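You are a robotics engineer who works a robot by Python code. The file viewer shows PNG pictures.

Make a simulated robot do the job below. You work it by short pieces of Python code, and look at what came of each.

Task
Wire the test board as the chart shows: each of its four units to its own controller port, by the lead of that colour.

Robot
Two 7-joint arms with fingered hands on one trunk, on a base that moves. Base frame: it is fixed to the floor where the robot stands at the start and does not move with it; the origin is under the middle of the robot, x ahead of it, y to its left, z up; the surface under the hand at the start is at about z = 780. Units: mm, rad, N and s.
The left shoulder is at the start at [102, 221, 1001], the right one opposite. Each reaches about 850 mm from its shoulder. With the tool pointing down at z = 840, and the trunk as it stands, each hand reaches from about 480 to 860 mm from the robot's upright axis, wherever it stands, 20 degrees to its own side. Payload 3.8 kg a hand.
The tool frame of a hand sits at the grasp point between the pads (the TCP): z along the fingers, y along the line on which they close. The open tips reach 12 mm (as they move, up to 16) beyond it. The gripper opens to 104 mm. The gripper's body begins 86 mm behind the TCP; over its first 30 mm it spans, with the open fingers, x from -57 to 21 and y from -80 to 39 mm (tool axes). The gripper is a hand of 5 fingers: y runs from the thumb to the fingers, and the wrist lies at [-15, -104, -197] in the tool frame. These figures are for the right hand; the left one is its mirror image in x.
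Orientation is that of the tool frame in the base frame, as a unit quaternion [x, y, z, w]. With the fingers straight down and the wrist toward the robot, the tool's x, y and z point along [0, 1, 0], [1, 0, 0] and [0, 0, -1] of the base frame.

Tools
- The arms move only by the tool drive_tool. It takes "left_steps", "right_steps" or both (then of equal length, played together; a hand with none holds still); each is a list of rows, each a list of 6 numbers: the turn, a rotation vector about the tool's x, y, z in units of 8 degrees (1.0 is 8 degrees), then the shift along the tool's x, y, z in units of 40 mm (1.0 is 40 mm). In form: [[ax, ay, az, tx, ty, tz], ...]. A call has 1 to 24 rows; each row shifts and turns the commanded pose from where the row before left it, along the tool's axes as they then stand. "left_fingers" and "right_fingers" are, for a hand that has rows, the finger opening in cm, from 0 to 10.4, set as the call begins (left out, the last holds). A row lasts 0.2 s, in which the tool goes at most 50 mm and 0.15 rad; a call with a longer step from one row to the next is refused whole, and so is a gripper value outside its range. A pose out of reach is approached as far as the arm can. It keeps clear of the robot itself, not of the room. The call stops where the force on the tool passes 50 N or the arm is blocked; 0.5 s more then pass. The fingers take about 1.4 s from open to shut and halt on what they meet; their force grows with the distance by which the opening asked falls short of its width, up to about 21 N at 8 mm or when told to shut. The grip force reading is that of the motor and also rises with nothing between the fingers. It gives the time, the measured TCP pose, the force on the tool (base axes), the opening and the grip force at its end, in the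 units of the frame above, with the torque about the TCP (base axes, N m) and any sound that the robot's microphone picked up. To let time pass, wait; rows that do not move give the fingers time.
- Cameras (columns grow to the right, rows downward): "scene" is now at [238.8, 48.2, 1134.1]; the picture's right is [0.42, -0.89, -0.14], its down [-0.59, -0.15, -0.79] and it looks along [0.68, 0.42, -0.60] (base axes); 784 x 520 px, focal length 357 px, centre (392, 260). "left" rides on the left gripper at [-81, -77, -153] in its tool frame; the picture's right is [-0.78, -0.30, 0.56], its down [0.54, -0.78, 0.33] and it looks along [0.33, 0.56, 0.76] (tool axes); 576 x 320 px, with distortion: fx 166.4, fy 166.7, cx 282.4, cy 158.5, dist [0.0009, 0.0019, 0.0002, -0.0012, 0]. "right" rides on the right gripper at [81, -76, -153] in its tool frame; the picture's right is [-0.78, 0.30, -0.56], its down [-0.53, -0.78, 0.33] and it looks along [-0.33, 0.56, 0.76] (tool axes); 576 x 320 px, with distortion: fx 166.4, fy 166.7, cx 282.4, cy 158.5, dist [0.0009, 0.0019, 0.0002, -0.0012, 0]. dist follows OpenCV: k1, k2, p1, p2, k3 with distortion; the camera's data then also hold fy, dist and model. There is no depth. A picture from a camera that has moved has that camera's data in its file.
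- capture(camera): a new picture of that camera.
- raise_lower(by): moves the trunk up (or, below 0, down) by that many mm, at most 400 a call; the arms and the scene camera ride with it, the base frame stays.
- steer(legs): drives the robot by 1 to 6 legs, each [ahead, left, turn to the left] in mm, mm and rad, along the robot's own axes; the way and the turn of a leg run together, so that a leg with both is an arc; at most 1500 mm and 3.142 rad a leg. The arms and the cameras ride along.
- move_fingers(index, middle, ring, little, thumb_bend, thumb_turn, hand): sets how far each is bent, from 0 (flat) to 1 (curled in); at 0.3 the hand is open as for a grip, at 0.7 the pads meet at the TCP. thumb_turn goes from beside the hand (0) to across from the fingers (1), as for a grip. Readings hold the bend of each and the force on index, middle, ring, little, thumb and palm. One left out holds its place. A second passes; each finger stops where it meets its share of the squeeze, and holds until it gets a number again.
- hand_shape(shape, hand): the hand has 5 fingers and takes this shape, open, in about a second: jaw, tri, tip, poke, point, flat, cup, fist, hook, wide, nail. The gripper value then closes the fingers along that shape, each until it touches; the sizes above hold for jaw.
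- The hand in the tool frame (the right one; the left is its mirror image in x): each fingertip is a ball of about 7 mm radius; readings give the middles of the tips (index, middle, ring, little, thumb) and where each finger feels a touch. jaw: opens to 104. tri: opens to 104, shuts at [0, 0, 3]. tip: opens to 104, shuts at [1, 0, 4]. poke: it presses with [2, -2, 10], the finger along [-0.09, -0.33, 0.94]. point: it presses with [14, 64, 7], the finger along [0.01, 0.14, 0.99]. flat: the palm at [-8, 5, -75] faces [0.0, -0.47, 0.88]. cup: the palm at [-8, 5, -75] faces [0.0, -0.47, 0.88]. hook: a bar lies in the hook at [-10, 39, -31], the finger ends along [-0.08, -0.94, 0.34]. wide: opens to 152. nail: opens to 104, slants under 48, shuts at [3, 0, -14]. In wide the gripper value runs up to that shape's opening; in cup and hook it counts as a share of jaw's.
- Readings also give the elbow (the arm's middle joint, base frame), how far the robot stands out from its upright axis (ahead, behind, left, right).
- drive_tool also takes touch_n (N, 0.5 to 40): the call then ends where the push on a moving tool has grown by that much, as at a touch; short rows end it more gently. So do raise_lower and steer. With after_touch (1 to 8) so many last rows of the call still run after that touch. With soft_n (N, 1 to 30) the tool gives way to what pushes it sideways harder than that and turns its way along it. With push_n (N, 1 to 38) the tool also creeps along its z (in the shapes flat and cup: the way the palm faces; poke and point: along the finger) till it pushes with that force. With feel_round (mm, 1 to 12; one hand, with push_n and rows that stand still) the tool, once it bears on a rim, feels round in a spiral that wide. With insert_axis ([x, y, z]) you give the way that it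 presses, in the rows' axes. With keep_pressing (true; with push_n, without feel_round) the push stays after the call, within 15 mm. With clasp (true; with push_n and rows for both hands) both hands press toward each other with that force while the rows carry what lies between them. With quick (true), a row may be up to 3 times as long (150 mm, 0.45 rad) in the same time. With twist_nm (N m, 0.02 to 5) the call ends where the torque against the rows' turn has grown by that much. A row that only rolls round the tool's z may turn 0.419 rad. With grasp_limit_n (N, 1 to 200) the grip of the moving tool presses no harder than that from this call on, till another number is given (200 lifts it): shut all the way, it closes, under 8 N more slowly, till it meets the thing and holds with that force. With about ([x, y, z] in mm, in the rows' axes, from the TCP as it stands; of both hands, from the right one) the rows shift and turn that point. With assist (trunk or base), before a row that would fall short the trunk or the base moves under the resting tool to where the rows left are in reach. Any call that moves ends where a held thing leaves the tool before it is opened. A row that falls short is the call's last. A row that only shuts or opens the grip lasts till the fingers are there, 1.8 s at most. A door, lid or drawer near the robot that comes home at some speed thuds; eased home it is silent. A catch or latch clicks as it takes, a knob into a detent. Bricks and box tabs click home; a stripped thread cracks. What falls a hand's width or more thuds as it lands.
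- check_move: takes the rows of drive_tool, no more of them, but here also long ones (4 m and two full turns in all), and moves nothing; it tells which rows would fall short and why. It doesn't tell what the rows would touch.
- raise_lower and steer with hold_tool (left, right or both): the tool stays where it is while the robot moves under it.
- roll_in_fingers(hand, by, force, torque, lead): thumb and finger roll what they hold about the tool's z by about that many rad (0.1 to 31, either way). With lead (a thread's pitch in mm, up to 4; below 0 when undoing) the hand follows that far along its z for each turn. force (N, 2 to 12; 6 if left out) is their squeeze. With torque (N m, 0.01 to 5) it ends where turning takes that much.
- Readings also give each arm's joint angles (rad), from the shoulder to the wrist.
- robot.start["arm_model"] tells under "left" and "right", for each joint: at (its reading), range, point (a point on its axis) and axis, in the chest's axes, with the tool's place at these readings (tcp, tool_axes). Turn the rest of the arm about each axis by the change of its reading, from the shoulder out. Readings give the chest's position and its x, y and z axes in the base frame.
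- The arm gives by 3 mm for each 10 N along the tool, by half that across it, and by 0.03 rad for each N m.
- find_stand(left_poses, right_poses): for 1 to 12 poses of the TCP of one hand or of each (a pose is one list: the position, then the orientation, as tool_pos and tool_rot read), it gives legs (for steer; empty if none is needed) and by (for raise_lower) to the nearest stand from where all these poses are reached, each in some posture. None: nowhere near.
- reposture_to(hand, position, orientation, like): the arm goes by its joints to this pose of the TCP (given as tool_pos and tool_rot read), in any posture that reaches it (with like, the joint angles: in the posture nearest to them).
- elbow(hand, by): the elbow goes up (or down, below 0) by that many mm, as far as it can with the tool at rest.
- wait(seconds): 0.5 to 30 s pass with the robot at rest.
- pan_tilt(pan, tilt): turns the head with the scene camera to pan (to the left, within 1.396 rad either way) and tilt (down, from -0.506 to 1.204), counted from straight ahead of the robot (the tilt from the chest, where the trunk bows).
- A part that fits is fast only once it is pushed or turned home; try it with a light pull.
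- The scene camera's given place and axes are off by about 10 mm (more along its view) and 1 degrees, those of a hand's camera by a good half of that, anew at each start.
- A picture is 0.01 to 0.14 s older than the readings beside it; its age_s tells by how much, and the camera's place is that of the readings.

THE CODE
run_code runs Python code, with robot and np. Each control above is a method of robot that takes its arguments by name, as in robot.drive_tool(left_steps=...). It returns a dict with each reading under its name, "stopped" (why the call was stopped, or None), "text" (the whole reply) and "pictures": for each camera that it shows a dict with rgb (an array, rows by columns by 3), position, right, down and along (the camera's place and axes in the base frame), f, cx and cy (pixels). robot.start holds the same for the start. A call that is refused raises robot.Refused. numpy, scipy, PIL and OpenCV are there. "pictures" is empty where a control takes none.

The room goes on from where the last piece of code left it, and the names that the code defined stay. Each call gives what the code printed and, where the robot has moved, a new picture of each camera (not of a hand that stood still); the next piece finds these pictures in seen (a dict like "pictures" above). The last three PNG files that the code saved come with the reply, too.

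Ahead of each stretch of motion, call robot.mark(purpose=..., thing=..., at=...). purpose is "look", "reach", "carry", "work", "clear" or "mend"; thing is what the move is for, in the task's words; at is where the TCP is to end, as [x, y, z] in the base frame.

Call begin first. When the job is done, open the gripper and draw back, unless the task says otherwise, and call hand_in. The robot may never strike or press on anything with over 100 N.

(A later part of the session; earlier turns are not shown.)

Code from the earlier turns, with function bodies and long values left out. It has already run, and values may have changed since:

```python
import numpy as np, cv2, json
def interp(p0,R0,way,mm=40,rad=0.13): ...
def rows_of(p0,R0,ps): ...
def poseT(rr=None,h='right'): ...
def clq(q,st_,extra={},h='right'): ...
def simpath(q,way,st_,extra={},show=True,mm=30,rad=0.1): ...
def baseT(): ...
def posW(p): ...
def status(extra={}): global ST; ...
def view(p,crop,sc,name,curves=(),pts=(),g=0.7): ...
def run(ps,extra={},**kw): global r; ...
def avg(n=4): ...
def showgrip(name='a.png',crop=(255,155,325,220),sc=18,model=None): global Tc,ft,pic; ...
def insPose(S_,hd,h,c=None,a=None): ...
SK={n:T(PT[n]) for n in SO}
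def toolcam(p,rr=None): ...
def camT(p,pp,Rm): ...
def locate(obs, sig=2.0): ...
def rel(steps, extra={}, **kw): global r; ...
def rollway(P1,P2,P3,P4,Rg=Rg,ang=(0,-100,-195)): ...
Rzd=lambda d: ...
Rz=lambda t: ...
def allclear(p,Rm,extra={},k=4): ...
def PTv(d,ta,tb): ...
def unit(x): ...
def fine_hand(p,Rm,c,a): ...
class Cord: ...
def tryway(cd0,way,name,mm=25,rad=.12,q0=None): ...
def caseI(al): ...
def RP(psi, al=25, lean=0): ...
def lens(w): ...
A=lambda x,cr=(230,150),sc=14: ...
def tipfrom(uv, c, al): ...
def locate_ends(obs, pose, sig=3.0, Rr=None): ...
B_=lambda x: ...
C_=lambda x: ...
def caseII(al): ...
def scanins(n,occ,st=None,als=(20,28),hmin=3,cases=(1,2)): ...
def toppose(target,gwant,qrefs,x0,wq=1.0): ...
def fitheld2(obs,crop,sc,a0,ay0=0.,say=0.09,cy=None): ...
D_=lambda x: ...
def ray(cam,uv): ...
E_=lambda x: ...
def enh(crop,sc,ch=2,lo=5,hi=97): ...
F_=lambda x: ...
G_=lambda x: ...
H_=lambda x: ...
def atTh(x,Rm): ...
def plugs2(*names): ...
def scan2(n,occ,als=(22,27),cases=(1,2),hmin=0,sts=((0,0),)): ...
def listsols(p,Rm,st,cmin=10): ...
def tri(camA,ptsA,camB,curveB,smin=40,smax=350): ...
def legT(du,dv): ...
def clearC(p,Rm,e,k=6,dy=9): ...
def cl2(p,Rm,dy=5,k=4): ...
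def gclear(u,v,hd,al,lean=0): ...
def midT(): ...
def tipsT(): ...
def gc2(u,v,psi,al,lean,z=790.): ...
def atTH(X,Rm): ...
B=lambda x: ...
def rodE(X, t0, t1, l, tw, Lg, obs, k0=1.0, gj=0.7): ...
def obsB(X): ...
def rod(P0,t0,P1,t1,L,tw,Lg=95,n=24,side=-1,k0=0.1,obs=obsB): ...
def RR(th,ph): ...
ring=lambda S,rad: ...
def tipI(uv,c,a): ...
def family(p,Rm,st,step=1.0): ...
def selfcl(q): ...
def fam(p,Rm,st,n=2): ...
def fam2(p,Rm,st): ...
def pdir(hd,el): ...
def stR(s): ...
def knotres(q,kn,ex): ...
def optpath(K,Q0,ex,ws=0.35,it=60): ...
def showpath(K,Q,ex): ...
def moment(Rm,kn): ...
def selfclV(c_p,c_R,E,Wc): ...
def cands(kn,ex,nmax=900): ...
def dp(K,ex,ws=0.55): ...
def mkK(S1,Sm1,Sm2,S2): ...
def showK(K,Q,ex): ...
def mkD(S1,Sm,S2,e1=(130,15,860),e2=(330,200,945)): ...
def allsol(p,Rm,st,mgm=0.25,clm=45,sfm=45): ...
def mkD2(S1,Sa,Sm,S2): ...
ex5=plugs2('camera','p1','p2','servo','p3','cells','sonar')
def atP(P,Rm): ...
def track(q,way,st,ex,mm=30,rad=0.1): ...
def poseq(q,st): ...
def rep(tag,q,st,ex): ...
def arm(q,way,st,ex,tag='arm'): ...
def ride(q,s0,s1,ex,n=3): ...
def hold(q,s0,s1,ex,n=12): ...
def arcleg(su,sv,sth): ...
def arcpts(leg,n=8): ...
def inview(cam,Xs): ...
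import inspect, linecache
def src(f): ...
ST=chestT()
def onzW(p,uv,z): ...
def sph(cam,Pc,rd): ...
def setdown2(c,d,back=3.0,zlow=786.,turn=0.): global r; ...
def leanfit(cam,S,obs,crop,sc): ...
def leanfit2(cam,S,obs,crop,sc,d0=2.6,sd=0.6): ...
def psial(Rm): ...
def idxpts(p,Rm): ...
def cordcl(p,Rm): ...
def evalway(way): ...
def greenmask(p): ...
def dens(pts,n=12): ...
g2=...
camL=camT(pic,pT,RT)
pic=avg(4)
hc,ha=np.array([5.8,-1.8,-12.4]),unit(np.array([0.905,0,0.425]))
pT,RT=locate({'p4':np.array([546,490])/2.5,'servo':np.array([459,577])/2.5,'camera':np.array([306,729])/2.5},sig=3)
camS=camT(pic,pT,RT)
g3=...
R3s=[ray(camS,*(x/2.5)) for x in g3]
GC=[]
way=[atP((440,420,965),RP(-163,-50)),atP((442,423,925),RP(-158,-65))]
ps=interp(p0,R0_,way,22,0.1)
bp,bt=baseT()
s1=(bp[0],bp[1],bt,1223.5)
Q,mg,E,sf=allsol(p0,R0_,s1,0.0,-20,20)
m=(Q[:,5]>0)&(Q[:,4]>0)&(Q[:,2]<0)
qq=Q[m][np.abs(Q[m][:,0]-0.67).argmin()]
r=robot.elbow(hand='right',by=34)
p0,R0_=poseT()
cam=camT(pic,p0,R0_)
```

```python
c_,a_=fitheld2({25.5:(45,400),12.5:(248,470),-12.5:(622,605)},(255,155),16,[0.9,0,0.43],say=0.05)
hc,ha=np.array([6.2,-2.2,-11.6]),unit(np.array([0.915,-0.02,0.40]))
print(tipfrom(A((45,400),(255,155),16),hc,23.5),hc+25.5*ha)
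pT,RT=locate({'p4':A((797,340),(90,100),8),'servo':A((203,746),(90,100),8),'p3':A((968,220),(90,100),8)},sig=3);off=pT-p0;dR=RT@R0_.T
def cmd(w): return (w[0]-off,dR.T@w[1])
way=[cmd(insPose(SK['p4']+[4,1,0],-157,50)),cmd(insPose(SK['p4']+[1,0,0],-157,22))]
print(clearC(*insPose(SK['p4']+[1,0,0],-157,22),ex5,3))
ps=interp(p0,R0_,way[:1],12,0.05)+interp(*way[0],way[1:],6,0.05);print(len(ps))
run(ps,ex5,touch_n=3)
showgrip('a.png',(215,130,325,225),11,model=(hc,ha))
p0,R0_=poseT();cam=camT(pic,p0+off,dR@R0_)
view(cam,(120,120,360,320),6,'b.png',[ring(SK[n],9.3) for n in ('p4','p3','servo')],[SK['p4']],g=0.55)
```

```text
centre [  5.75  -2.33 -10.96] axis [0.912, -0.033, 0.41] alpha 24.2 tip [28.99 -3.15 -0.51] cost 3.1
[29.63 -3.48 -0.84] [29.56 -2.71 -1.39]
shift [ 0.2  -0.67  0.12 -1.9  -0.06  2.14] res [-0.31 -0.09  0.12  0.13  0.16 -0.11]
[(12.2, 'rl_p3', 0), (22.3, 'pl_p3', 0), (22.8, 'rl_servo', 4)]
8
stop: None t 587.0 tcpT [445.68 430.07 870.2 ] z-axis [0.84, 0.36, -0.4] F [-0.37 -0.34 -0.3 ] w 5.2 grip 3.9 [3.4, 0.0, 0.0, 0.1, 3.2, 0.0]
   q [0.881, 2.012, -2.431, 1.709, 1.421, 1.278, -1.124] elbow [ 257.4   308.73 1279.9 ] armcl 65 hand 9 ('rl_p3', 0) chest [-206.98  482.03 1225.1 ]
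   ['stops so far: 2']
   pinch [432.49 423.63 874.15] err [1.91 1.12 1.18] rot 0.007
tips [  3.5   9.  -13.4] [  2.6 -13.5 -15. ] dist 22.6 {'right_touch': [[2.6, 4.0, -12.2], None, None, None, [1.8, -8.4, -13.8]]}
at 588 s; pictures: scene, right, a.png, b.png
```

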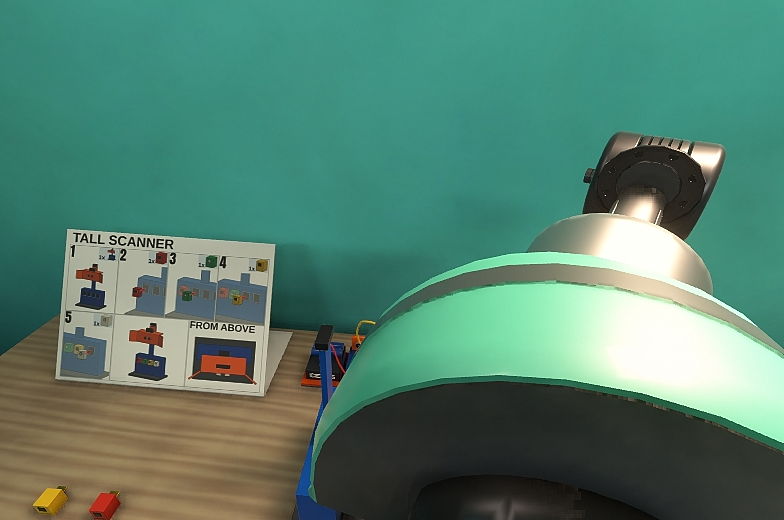

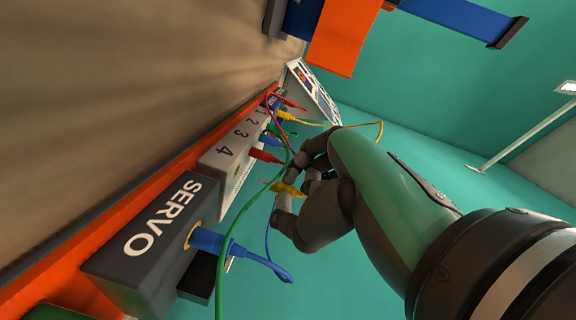

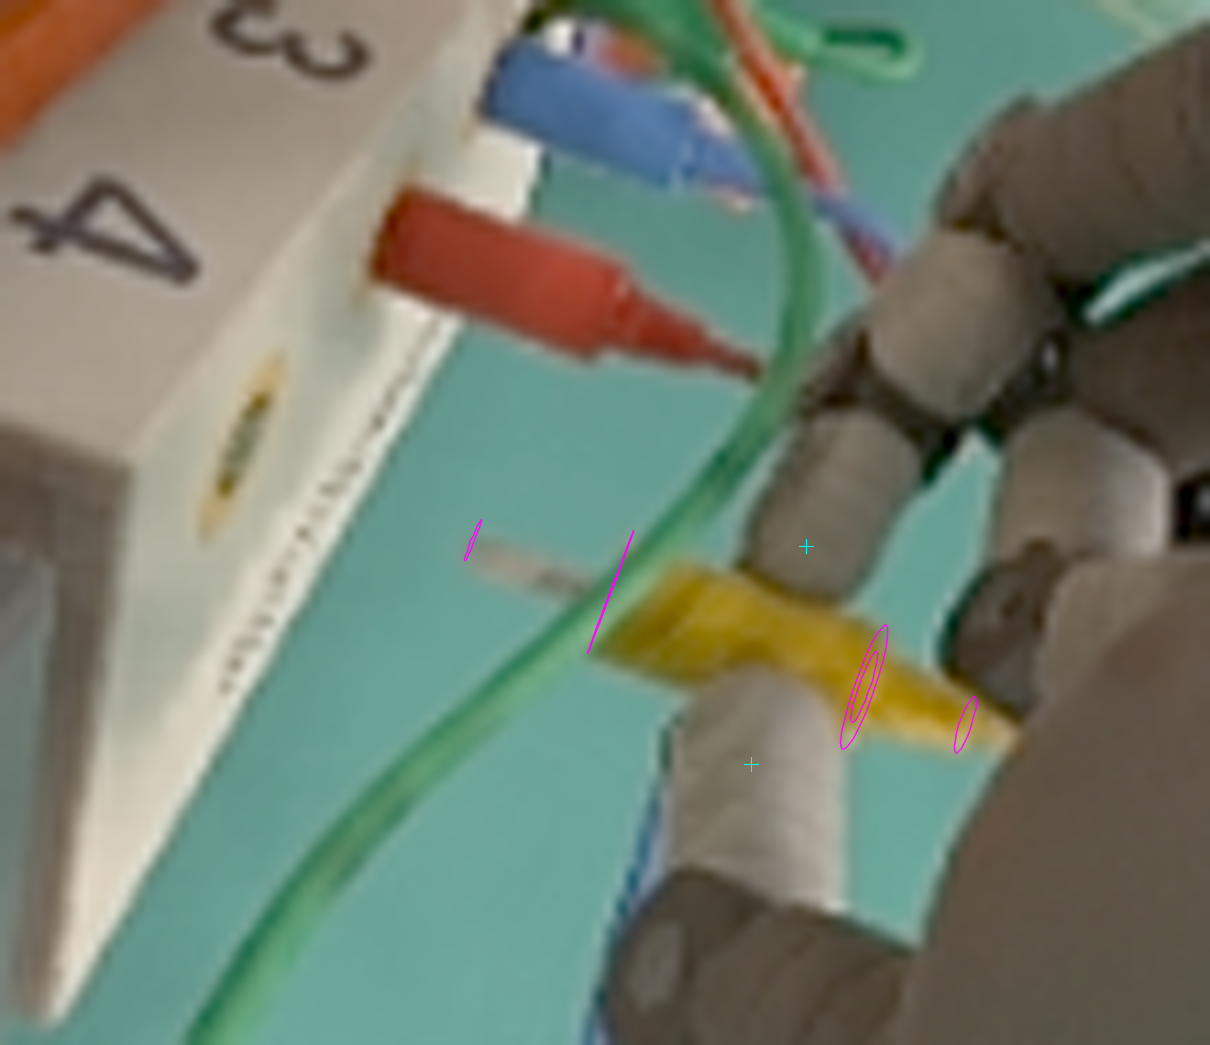

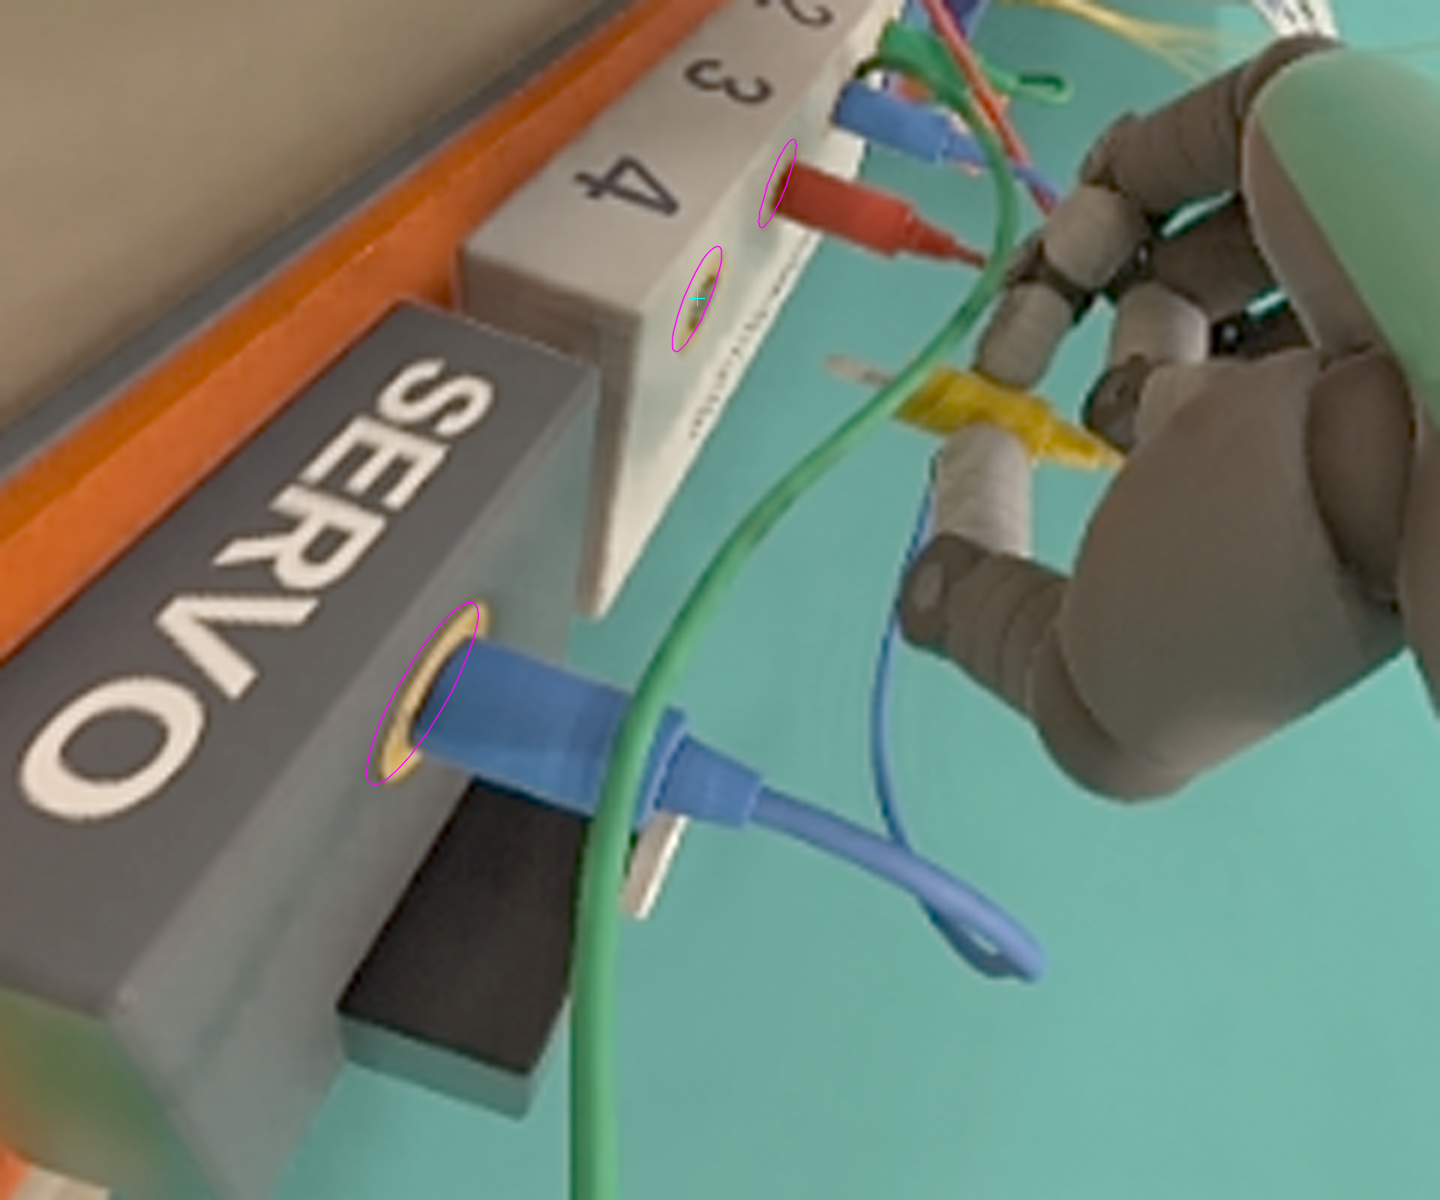

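```python
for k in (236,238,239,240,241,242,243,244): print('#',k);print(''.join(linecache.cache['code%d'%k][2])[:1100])
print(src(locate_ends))
G_=lambda x:A(x,(120,120),6);H_=lambda x:A(x,(215,130),11)
pe,Re=locate(dict(p4=H_((243,447)),servo=G_((433,691)),p3=H_((388,232))),sig=3)
tp=tipfrom(H_((463,550)),hc,23.5);e=pe+Re@tp-SK['p4'];camM=camT(pic,pe,Re);los=unit((SK['p4']-camM['position'])*[1,1,0]);perp=np.array([-los[1],los[0],0])
print(tp,e,'los %.1f perp %.1f'%(e@los,e@perp),los,Re@ha)
```

```text
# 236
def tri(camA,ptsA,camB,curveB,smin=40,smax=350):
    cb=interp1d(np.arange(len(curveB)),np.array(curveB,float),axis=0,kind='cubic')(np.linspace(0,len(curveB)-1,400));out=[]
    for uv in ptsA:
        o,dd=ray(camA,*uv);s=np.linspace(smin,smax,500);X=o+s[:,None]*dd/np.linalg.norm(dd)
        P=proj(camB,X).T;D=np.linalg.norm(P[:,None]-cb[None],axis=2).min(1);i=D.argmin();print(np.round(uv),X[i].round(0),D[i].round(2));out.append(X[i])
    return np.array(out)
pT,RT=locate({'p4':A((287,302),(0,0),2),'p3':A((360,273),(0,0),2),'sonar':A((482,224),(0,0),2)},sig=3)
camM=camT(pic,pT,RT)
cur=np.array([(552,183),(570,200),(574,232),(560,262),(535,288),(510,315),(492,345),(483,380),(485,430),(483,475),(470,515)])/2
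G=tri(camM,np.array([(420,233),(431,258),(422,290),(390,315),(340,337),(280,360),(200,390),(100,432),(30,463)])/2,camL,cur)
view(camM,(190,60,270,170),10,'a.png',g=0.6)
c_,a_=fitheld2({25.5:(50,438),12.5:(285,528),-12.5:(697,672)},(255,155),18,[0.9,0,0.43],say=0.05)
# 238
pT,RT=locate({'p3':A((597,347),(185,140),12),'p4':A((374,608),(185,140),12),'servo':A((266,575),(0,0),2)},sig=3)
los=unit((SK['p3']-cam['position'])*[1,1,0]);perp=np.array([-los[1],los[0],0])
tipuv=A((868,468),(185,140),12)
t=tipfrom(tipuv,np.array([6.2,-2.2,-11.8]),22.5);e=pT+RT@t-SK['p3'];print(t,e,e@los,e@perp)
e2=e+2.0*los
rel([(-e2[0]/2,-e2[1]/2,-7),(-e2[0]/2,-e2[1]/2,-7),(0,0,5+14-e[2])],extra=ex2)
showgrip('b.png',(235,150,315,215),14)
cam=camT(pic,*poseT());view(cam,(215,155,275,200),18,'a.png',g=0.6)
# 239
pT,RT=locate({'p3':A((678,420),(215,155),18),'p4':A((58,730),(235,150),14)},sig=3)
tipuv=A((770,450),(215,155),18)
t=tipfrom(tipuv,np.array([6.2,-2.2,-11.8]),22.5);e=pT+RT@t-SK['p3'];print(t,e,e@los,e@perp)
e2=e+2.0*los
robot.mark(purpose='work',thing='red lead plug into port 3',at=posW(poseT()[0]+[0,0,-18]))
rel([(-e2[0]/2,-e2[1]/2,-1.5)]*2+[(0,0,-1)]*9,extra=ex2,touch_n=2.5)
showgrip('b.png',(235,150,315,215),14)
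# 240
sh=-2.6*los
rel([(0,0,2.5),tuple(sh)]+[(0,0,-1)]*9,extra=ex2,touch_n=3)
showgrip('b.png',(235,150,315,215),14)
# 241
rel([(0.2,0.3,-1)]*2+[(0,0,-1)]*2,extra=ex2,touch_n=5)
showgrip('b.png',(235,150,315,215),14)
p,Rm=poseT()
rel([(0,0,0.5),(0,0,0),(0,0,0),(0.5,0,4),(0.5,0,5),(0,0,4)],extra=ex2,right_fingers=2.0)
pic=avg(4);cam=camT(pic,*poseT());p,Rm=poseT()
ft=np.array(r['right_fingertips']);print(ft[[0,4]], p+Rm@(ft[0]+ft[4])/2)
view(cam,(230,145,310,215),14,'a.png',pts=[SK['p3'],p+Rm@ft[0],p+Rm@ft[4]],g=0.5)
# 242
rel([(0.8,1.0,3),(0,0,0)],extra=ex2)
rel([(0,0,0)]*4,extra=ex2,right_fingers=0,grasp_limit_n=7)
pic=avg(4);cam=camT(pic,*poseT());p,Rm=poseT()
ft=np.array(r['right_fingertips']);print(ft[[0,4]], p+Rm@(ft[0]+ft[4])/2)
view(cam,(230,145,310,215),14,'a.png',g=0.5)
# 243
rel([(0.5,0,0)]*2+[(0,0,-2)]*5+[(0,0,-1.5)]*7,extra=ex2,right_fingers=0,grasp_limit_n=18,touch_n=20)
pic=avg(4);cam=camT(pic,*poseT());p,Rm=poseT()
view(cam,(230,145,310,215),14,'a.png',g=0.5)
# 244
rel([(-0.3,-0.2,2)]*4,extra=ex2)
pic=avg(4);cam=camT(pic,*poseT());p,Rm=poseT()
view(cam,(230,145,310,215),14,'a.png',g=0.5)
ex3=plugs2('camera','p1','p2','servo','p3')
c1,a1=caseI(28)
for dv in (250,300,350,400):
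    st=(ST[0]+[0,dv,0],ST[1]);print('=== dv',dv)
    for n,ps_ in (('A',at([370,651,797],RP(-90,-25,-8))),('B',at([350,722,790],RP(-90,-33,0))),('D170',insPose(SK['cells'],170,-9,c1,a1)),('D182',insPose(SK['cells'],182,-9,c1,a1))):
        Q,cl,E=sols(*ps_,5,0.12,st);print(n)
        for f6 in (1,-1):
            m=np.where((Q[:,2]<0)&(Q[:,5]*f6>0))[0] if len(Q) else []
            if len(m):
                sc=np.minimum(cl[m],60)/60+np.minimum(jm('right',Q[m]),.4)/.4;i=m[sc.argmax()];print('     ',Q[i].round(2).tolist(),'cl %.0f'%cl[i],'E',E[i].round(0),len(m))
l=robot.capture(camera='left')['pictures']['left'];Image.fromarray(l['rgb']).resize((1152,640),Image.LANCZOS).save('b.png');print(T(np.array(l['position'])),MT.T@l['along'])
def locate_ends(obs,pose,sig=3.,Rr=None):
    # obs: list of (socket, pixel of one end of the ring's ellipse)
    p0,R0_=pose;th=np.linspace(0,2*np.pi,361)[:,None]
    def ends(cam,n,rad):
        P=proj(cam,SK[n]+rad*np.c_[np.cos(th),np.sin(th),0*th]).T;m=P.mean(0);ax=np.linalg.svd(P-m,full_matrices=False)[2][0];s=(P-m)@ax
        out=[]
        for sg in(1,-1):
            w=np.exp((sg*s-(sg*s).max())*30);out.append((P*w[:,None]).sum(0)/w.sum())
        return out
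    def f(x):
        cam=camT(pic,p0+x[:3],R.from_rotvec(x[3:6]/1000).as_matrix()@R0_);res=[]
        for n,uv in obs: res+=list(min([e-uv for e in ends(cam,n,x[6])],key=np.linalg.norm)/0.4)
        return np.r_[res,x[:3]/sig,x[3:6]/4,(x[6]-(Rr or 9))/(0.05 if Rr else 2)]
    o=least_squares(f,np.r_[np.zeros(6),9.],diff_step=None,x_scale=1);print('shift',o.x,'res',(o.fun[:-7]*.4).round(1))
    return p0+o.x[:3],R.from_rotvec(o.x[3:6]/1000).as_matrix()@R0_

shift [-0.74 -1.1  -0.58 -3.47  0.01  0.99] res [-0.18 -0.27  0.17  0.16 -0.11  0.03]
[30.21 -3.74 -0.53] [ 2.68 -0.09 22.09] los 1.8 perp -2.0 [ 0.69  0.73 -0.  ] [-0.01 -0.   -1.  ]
at 588 s; pictures: none, as the robot has not moved
```

```python
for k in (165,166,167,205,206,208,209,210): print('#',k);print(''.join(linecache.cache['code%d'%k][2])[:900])
pic=avg(10);Tc=toolcam(pic)
view(Tc,(250,168,315,203),20,'a.png',[],[],g=0.6)
```

```text
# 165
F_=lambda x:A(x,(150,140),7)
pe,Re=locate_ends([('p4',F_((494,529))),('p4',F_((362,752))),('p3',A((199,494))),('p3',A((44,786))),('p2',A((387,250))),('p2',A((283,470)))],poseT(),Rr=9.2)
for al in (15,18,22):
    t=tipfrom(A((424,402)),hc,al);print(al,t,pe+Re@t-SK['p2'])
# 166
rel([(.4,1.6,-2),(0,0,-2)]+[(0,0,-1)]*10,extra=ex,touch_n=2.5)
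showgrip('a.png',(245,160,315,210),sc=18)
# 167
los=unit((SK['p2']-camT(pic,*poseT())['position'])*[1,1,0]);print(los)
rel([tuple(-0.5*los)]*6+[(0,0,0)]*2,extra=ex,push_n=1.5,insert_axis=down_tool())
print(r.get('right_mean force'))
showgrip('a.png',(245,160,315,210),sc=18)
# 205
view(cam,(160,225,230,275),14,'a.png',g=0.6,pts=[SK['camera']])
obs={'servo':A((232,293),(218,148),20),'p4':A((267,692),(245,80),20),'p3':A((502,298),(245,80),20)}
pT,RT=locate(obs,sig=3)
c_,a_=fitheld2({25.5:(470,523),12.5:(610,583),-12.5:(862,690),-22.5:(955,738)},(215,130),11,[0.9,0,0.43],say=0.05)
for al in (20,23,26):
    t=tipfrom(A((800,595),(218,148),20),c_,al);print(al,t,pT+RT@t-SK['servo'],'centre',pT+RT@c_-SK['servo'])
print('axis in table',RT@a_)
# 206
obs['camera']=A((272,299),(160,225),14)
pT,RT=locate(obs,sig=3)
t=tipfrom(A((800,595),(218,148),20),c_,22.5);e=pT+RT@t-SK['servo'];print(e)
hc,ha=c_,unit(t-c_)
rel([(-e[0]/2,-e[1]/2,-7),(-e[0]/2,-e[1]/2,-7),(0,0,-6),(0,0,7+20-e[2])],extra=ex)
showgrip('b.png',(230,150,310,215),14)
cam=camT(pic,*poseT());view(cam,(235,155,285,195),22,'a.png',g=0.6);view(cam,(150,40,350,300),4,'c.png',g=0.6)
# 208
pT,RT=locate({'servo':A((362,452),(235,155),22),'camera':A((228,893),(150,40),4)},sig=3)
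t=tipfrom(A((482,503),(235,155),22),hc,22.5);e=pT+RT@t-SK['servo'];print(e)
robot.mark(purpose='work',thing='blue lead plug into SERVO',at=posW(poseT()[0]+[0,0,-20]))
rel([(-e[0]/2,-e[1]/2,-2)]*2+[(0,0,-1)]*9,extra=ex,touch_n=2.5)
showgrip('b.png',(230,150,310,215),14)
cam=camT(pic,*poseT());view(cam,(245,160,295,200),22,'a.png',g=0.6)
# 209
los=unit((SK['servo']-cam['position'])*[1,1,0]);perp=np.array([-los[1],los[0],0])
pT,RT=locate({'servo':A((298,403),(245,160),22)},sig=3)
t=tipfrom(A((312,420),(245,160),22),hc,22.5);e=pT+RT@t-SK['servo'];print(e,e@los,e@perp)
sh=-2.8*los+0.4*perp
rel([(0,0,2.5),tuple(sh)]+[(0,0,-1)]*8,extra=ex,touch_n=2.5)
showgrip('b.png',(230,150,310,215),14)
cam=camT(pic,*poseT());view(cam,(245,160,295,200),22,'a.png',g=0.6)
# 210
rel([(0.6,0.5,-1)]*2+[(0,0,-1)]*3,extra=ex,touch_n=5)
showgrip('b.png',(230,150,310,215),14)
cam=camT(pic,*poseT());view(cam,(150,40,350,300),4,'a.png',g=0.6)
at 588 s; pictures: a.png
```

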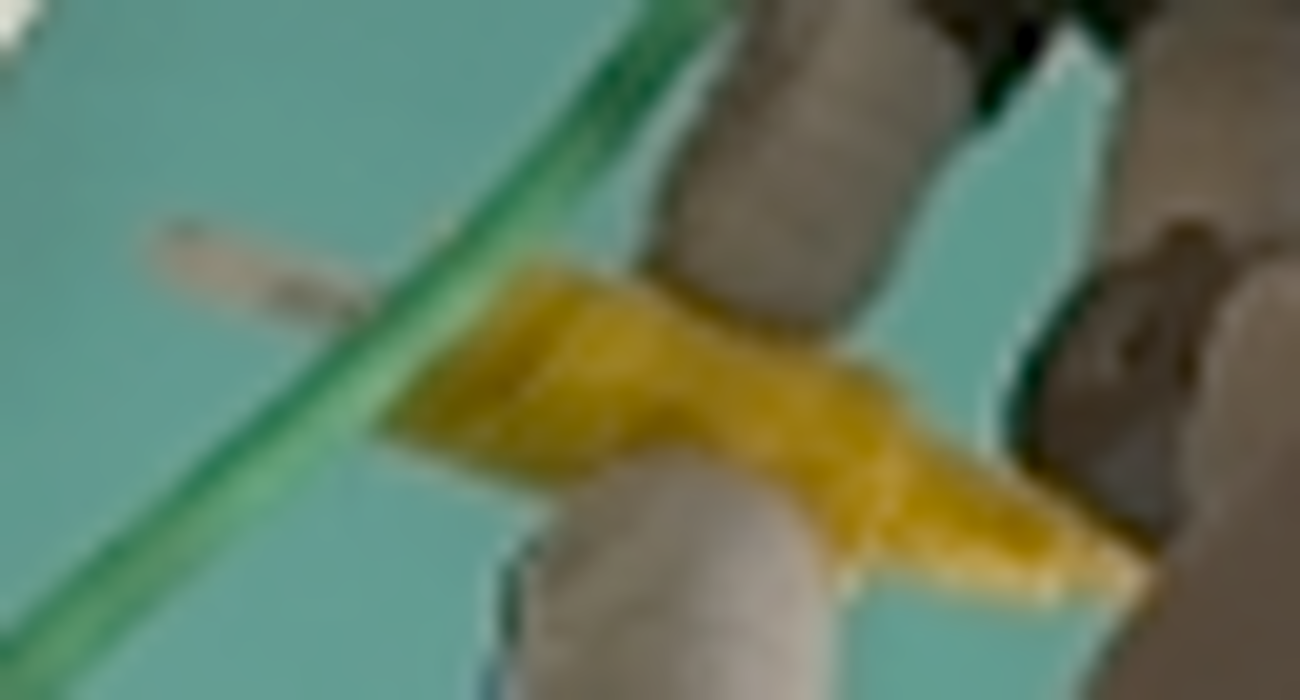

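```python
C2=np.array([6.2,-2.2,-11.8])
tp=tipfrom(A((140,240),(250,168),20),C2,22.5);e=pe+Re@tp-SK['p4'];e2=e+3.8*los;print(tp,e,e2)
print(clearC(pe-e2*[1,1,0]-[0,0,e[2]+2.5],Re,ex5,4))
rel([(-e2[0]/3,-e2[1]/3,-4)]*3+[(0,0,12+6-e[2])],ex5,touch_n=3)
pic=avg(8);Tc=toolcam(pic);p0,R0_=poseT();cam=camT(pic,p0,R0_)
view(cam,(232,140,312,215),14,'a.png',[],[],g=0.55)
view(cam,(120,120,360,320),6,'b.png',[ring(SK[n],9.3) for n in ('p4','p3','servo')],[SK['p4']],g=0.55)
```

```text
[30.46 -4.   -1.  ] [ 2.29 -0.53 22.05] [ 4.91  2.22 22.05]
[(9.2, 'pl_p3', 0), (10.2, 'rl_servo', 4), (12.4, 'rl_p3', 0), (15.8, 'pl_servo', 4)]
stop: None t 589.6 tcpT [440.59 428.51 853.7 ] z-axis [0.84, 0.36, -0.4] F [ 0.37  0.34 -0.7 ] w 5.2 grip 4.0 [3.2, 0.0, 0.0, 0.0, 3.2, 0.1]
   q [0.764, 1.897, -2.423, 1.684, 1.529, 1.391, -1.152] elbow [ 275.85  333.98 1264.9 ] armcl 63 hand 9 ('rl_p3', 0) chest [-207.35  484.85 1221.8 ]
   ['stops so far: 2']
   moved [ -5.09  -1.56 -16.5 ] tip z 826.6 touch [[3.1, 4.4, -11.7], None, None, None, [2.9, -7.4, -13.3]]
at 590 s; pictures: scene, right, a.png, b.png
```

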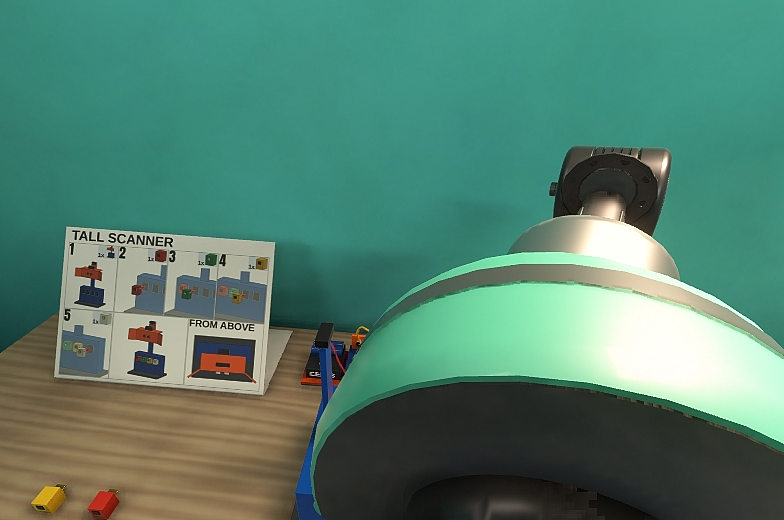

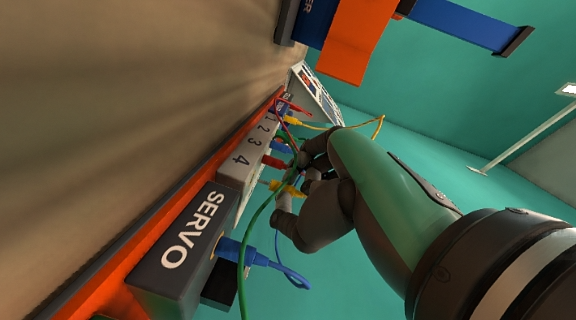

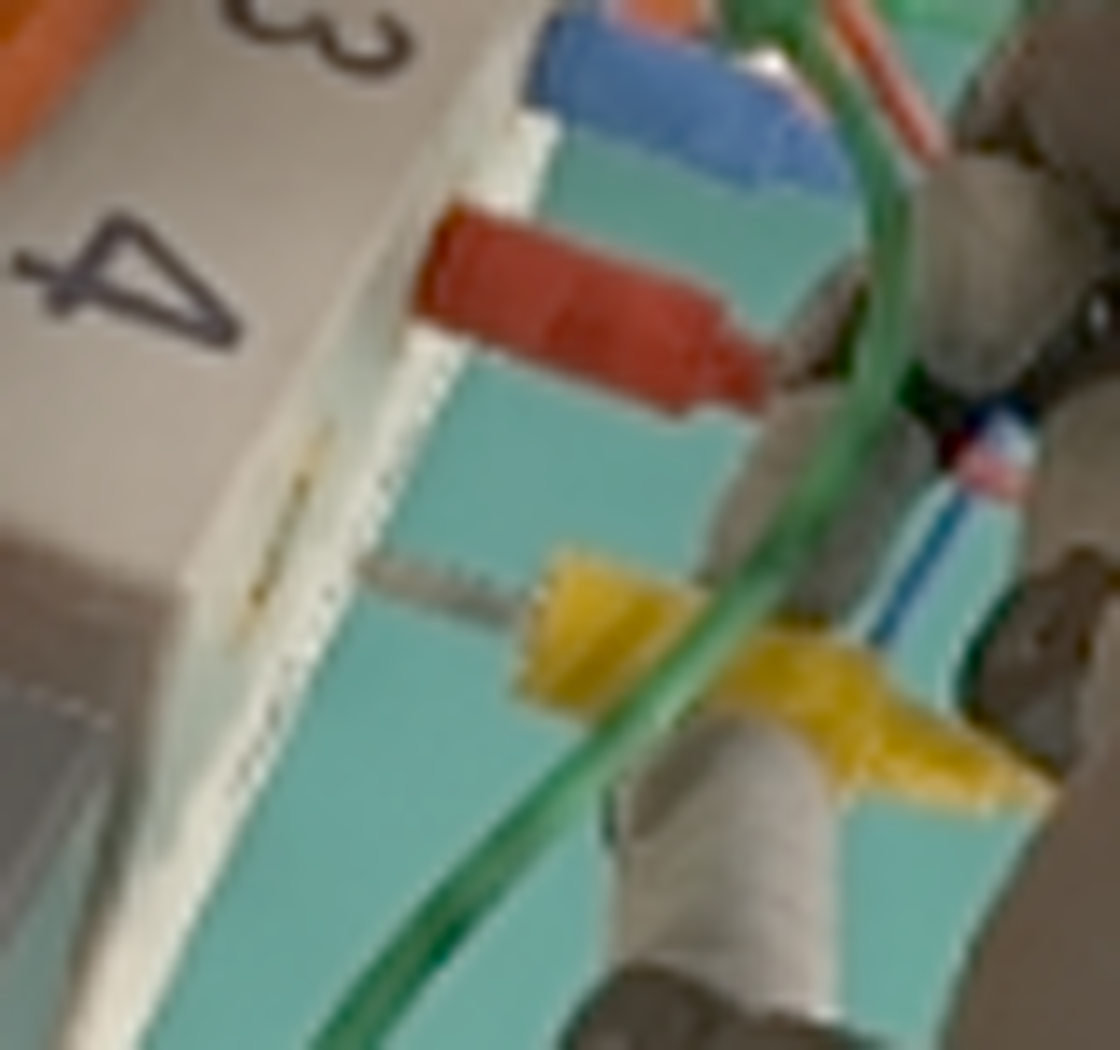

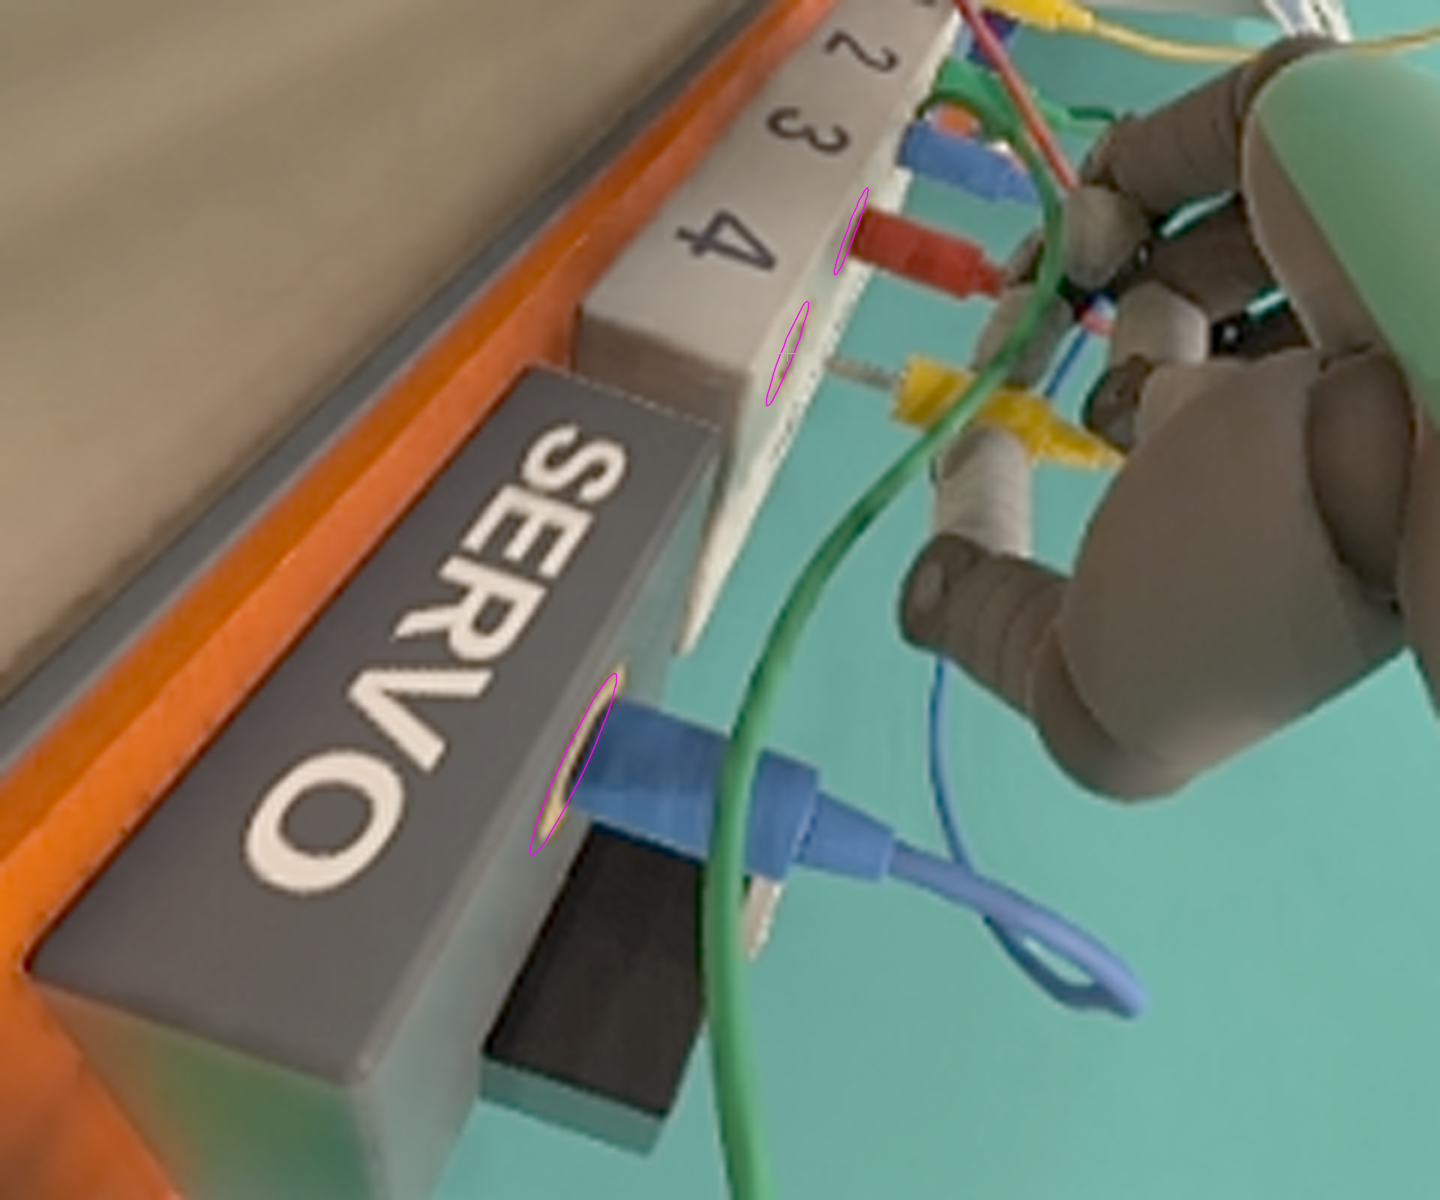

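```python
H_=lambda x:A(x,(232,140),14)
pe,Re=locate(dict(p4=H_((282,541)),servo=G_((582,753)),p3=H_((428,260))),sig=3)
tp=tipfrom(H_((352,561)),C2,22.5);e=pe+Re@tp-SK['p4'];e2=e+3.8*los
print(tp,e,'los %.1f perp %.1f'%(e2@los,e2@perp))
assert np.linalg.norm(e2[:2])<3
robot.mark(purpose='work',thing='yellow lead plug into port 4',at=posW(poseT()[0]+[0,0,-18]))
rel([(-e2[0]/2,-e2[1]/2,-1.0)]*2+[(0,0,-1)]*int(round(e[2]-2+4)),ex5,touch_n=2.5);tipsT()
pic=avg(8);Tc=toolcam(pic);p0,R0_=poseT();cam=camT(pic,p0,R0_)
view(cam,(240,155,305,205),18,'a.png',[],[],g=0.55)
```

```text
shift [-0.39 -0.94 -0.55 -2.73 -0.02  0.68] res [-0.16 -0.03  0.14  0.08 -0.08 -0.11]
[30.31 -4.01 -1.05] [-2.37 -1.83  5.68] los 0.8 perp 0.5
stop: None t 592.4 tcpT [440.36 427.33 845.2 ] z-axis [0.84, 0.36, -0.41] F [-0.29  0.06  0.9 ] w 5.1 grip 3.4 [3.4, 0.1, 0.0, 0.0, 2.9, 0.0]
   q [0.396, 1.77, -2.189, 1.658, 1.67, 1.529, -1.15] elbow [ 291.99  368.84 1245.5 ] armcl 66 hand 7 ('rl_servo', 4) chest [-207.15  484.3  1221.1 ]
   ['stops so far: 2']
   moved [-0.23 -1.18 -8.5 ] tip z 818.2 touch [[3.8, 3.7, -12.1], None, None, None, [2.6, -8.3, -13.5]]
   index [424.93 429.44 846.66] thumb [431.95 409.12 848.59] touch [[427.3, 425.9, 846.7], None, None, None, [431.2, 414.5, 848.1]]
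at 593 s; pictures: scene, right, a.png
```

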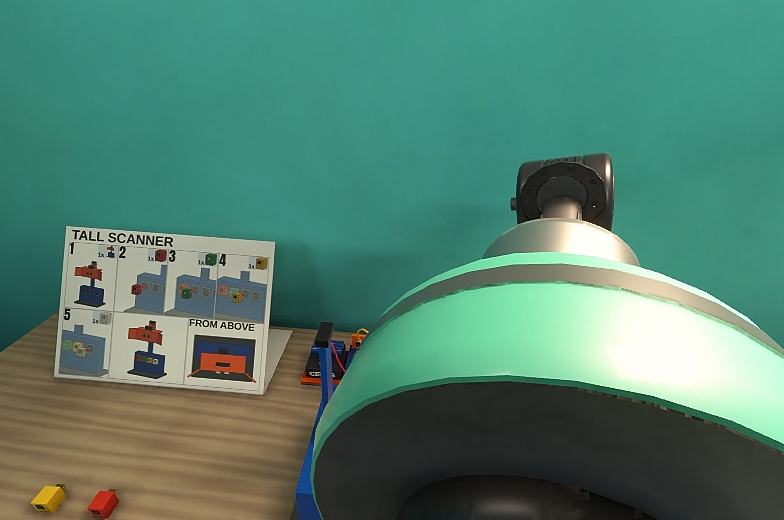

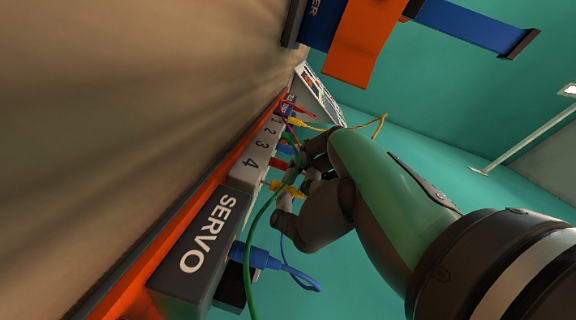

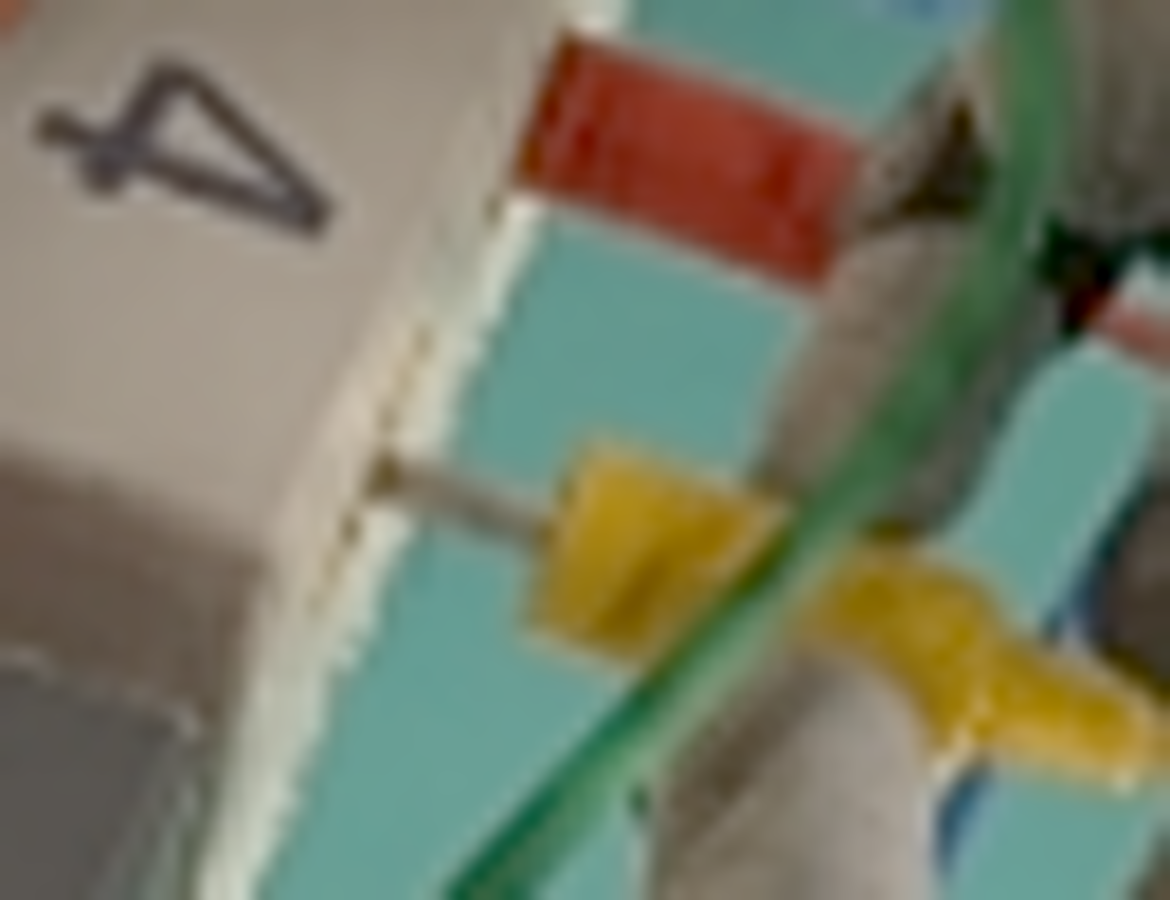

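```python
rel([(0.7,0.6,-0.7)]*2+[(0.3,0.3,-0.8)]+[(0,0,-0.8)]*2,ex5,touch_n=3.5);tipsT()
pic=avg(8);Tc=toolcam(pic);p0,R0_=poseT();cam=camT(pic,p0,R0_)
view(cam,(240,155,305,205),18,'a.png',[],[],g=0.55)
view(cam,(160,110,340,300),6,'b.png',[ring(SK[n],9.3) for n in ('p4','p3','servo')],[SK['p4']],g=0.55)
```

```text
stop: None t 594.3 tcpT [442.94 429.07 841.2 ] z-axis [0.84, 0.36, -0.4] F [-1.32  0.56  3.4 ] w 4.1 grip 8.0 [8.0, 0.1, 0.0, 0.0, 7.9, 0.0]
   q [0.4, 1.758, -2.189, 1.644, 1.677, 1.525, -1.147] elbow [ 291.66  369.21 1242.2 ] armcl 68 hand 4 ('pl_p3', 0) chest [-207.48  484.16 1221.1 ]
   ['stops so far: 2']
   moved [ 2.58  1.74 -4.  ] tip z 814.1 touch [[0.6, 3.4, -9.9], None, None, None, [2.6, -8.9, -11.3]]
   index [427.5  431.18 842.63] thumb [434.25 411.58 845.61] touch [[433.1, 428.6, 844.7], None, None, None, [435.9, 416.4, 843.1]]
at 594 s; pictures: scene, right, a.png, b.png
```

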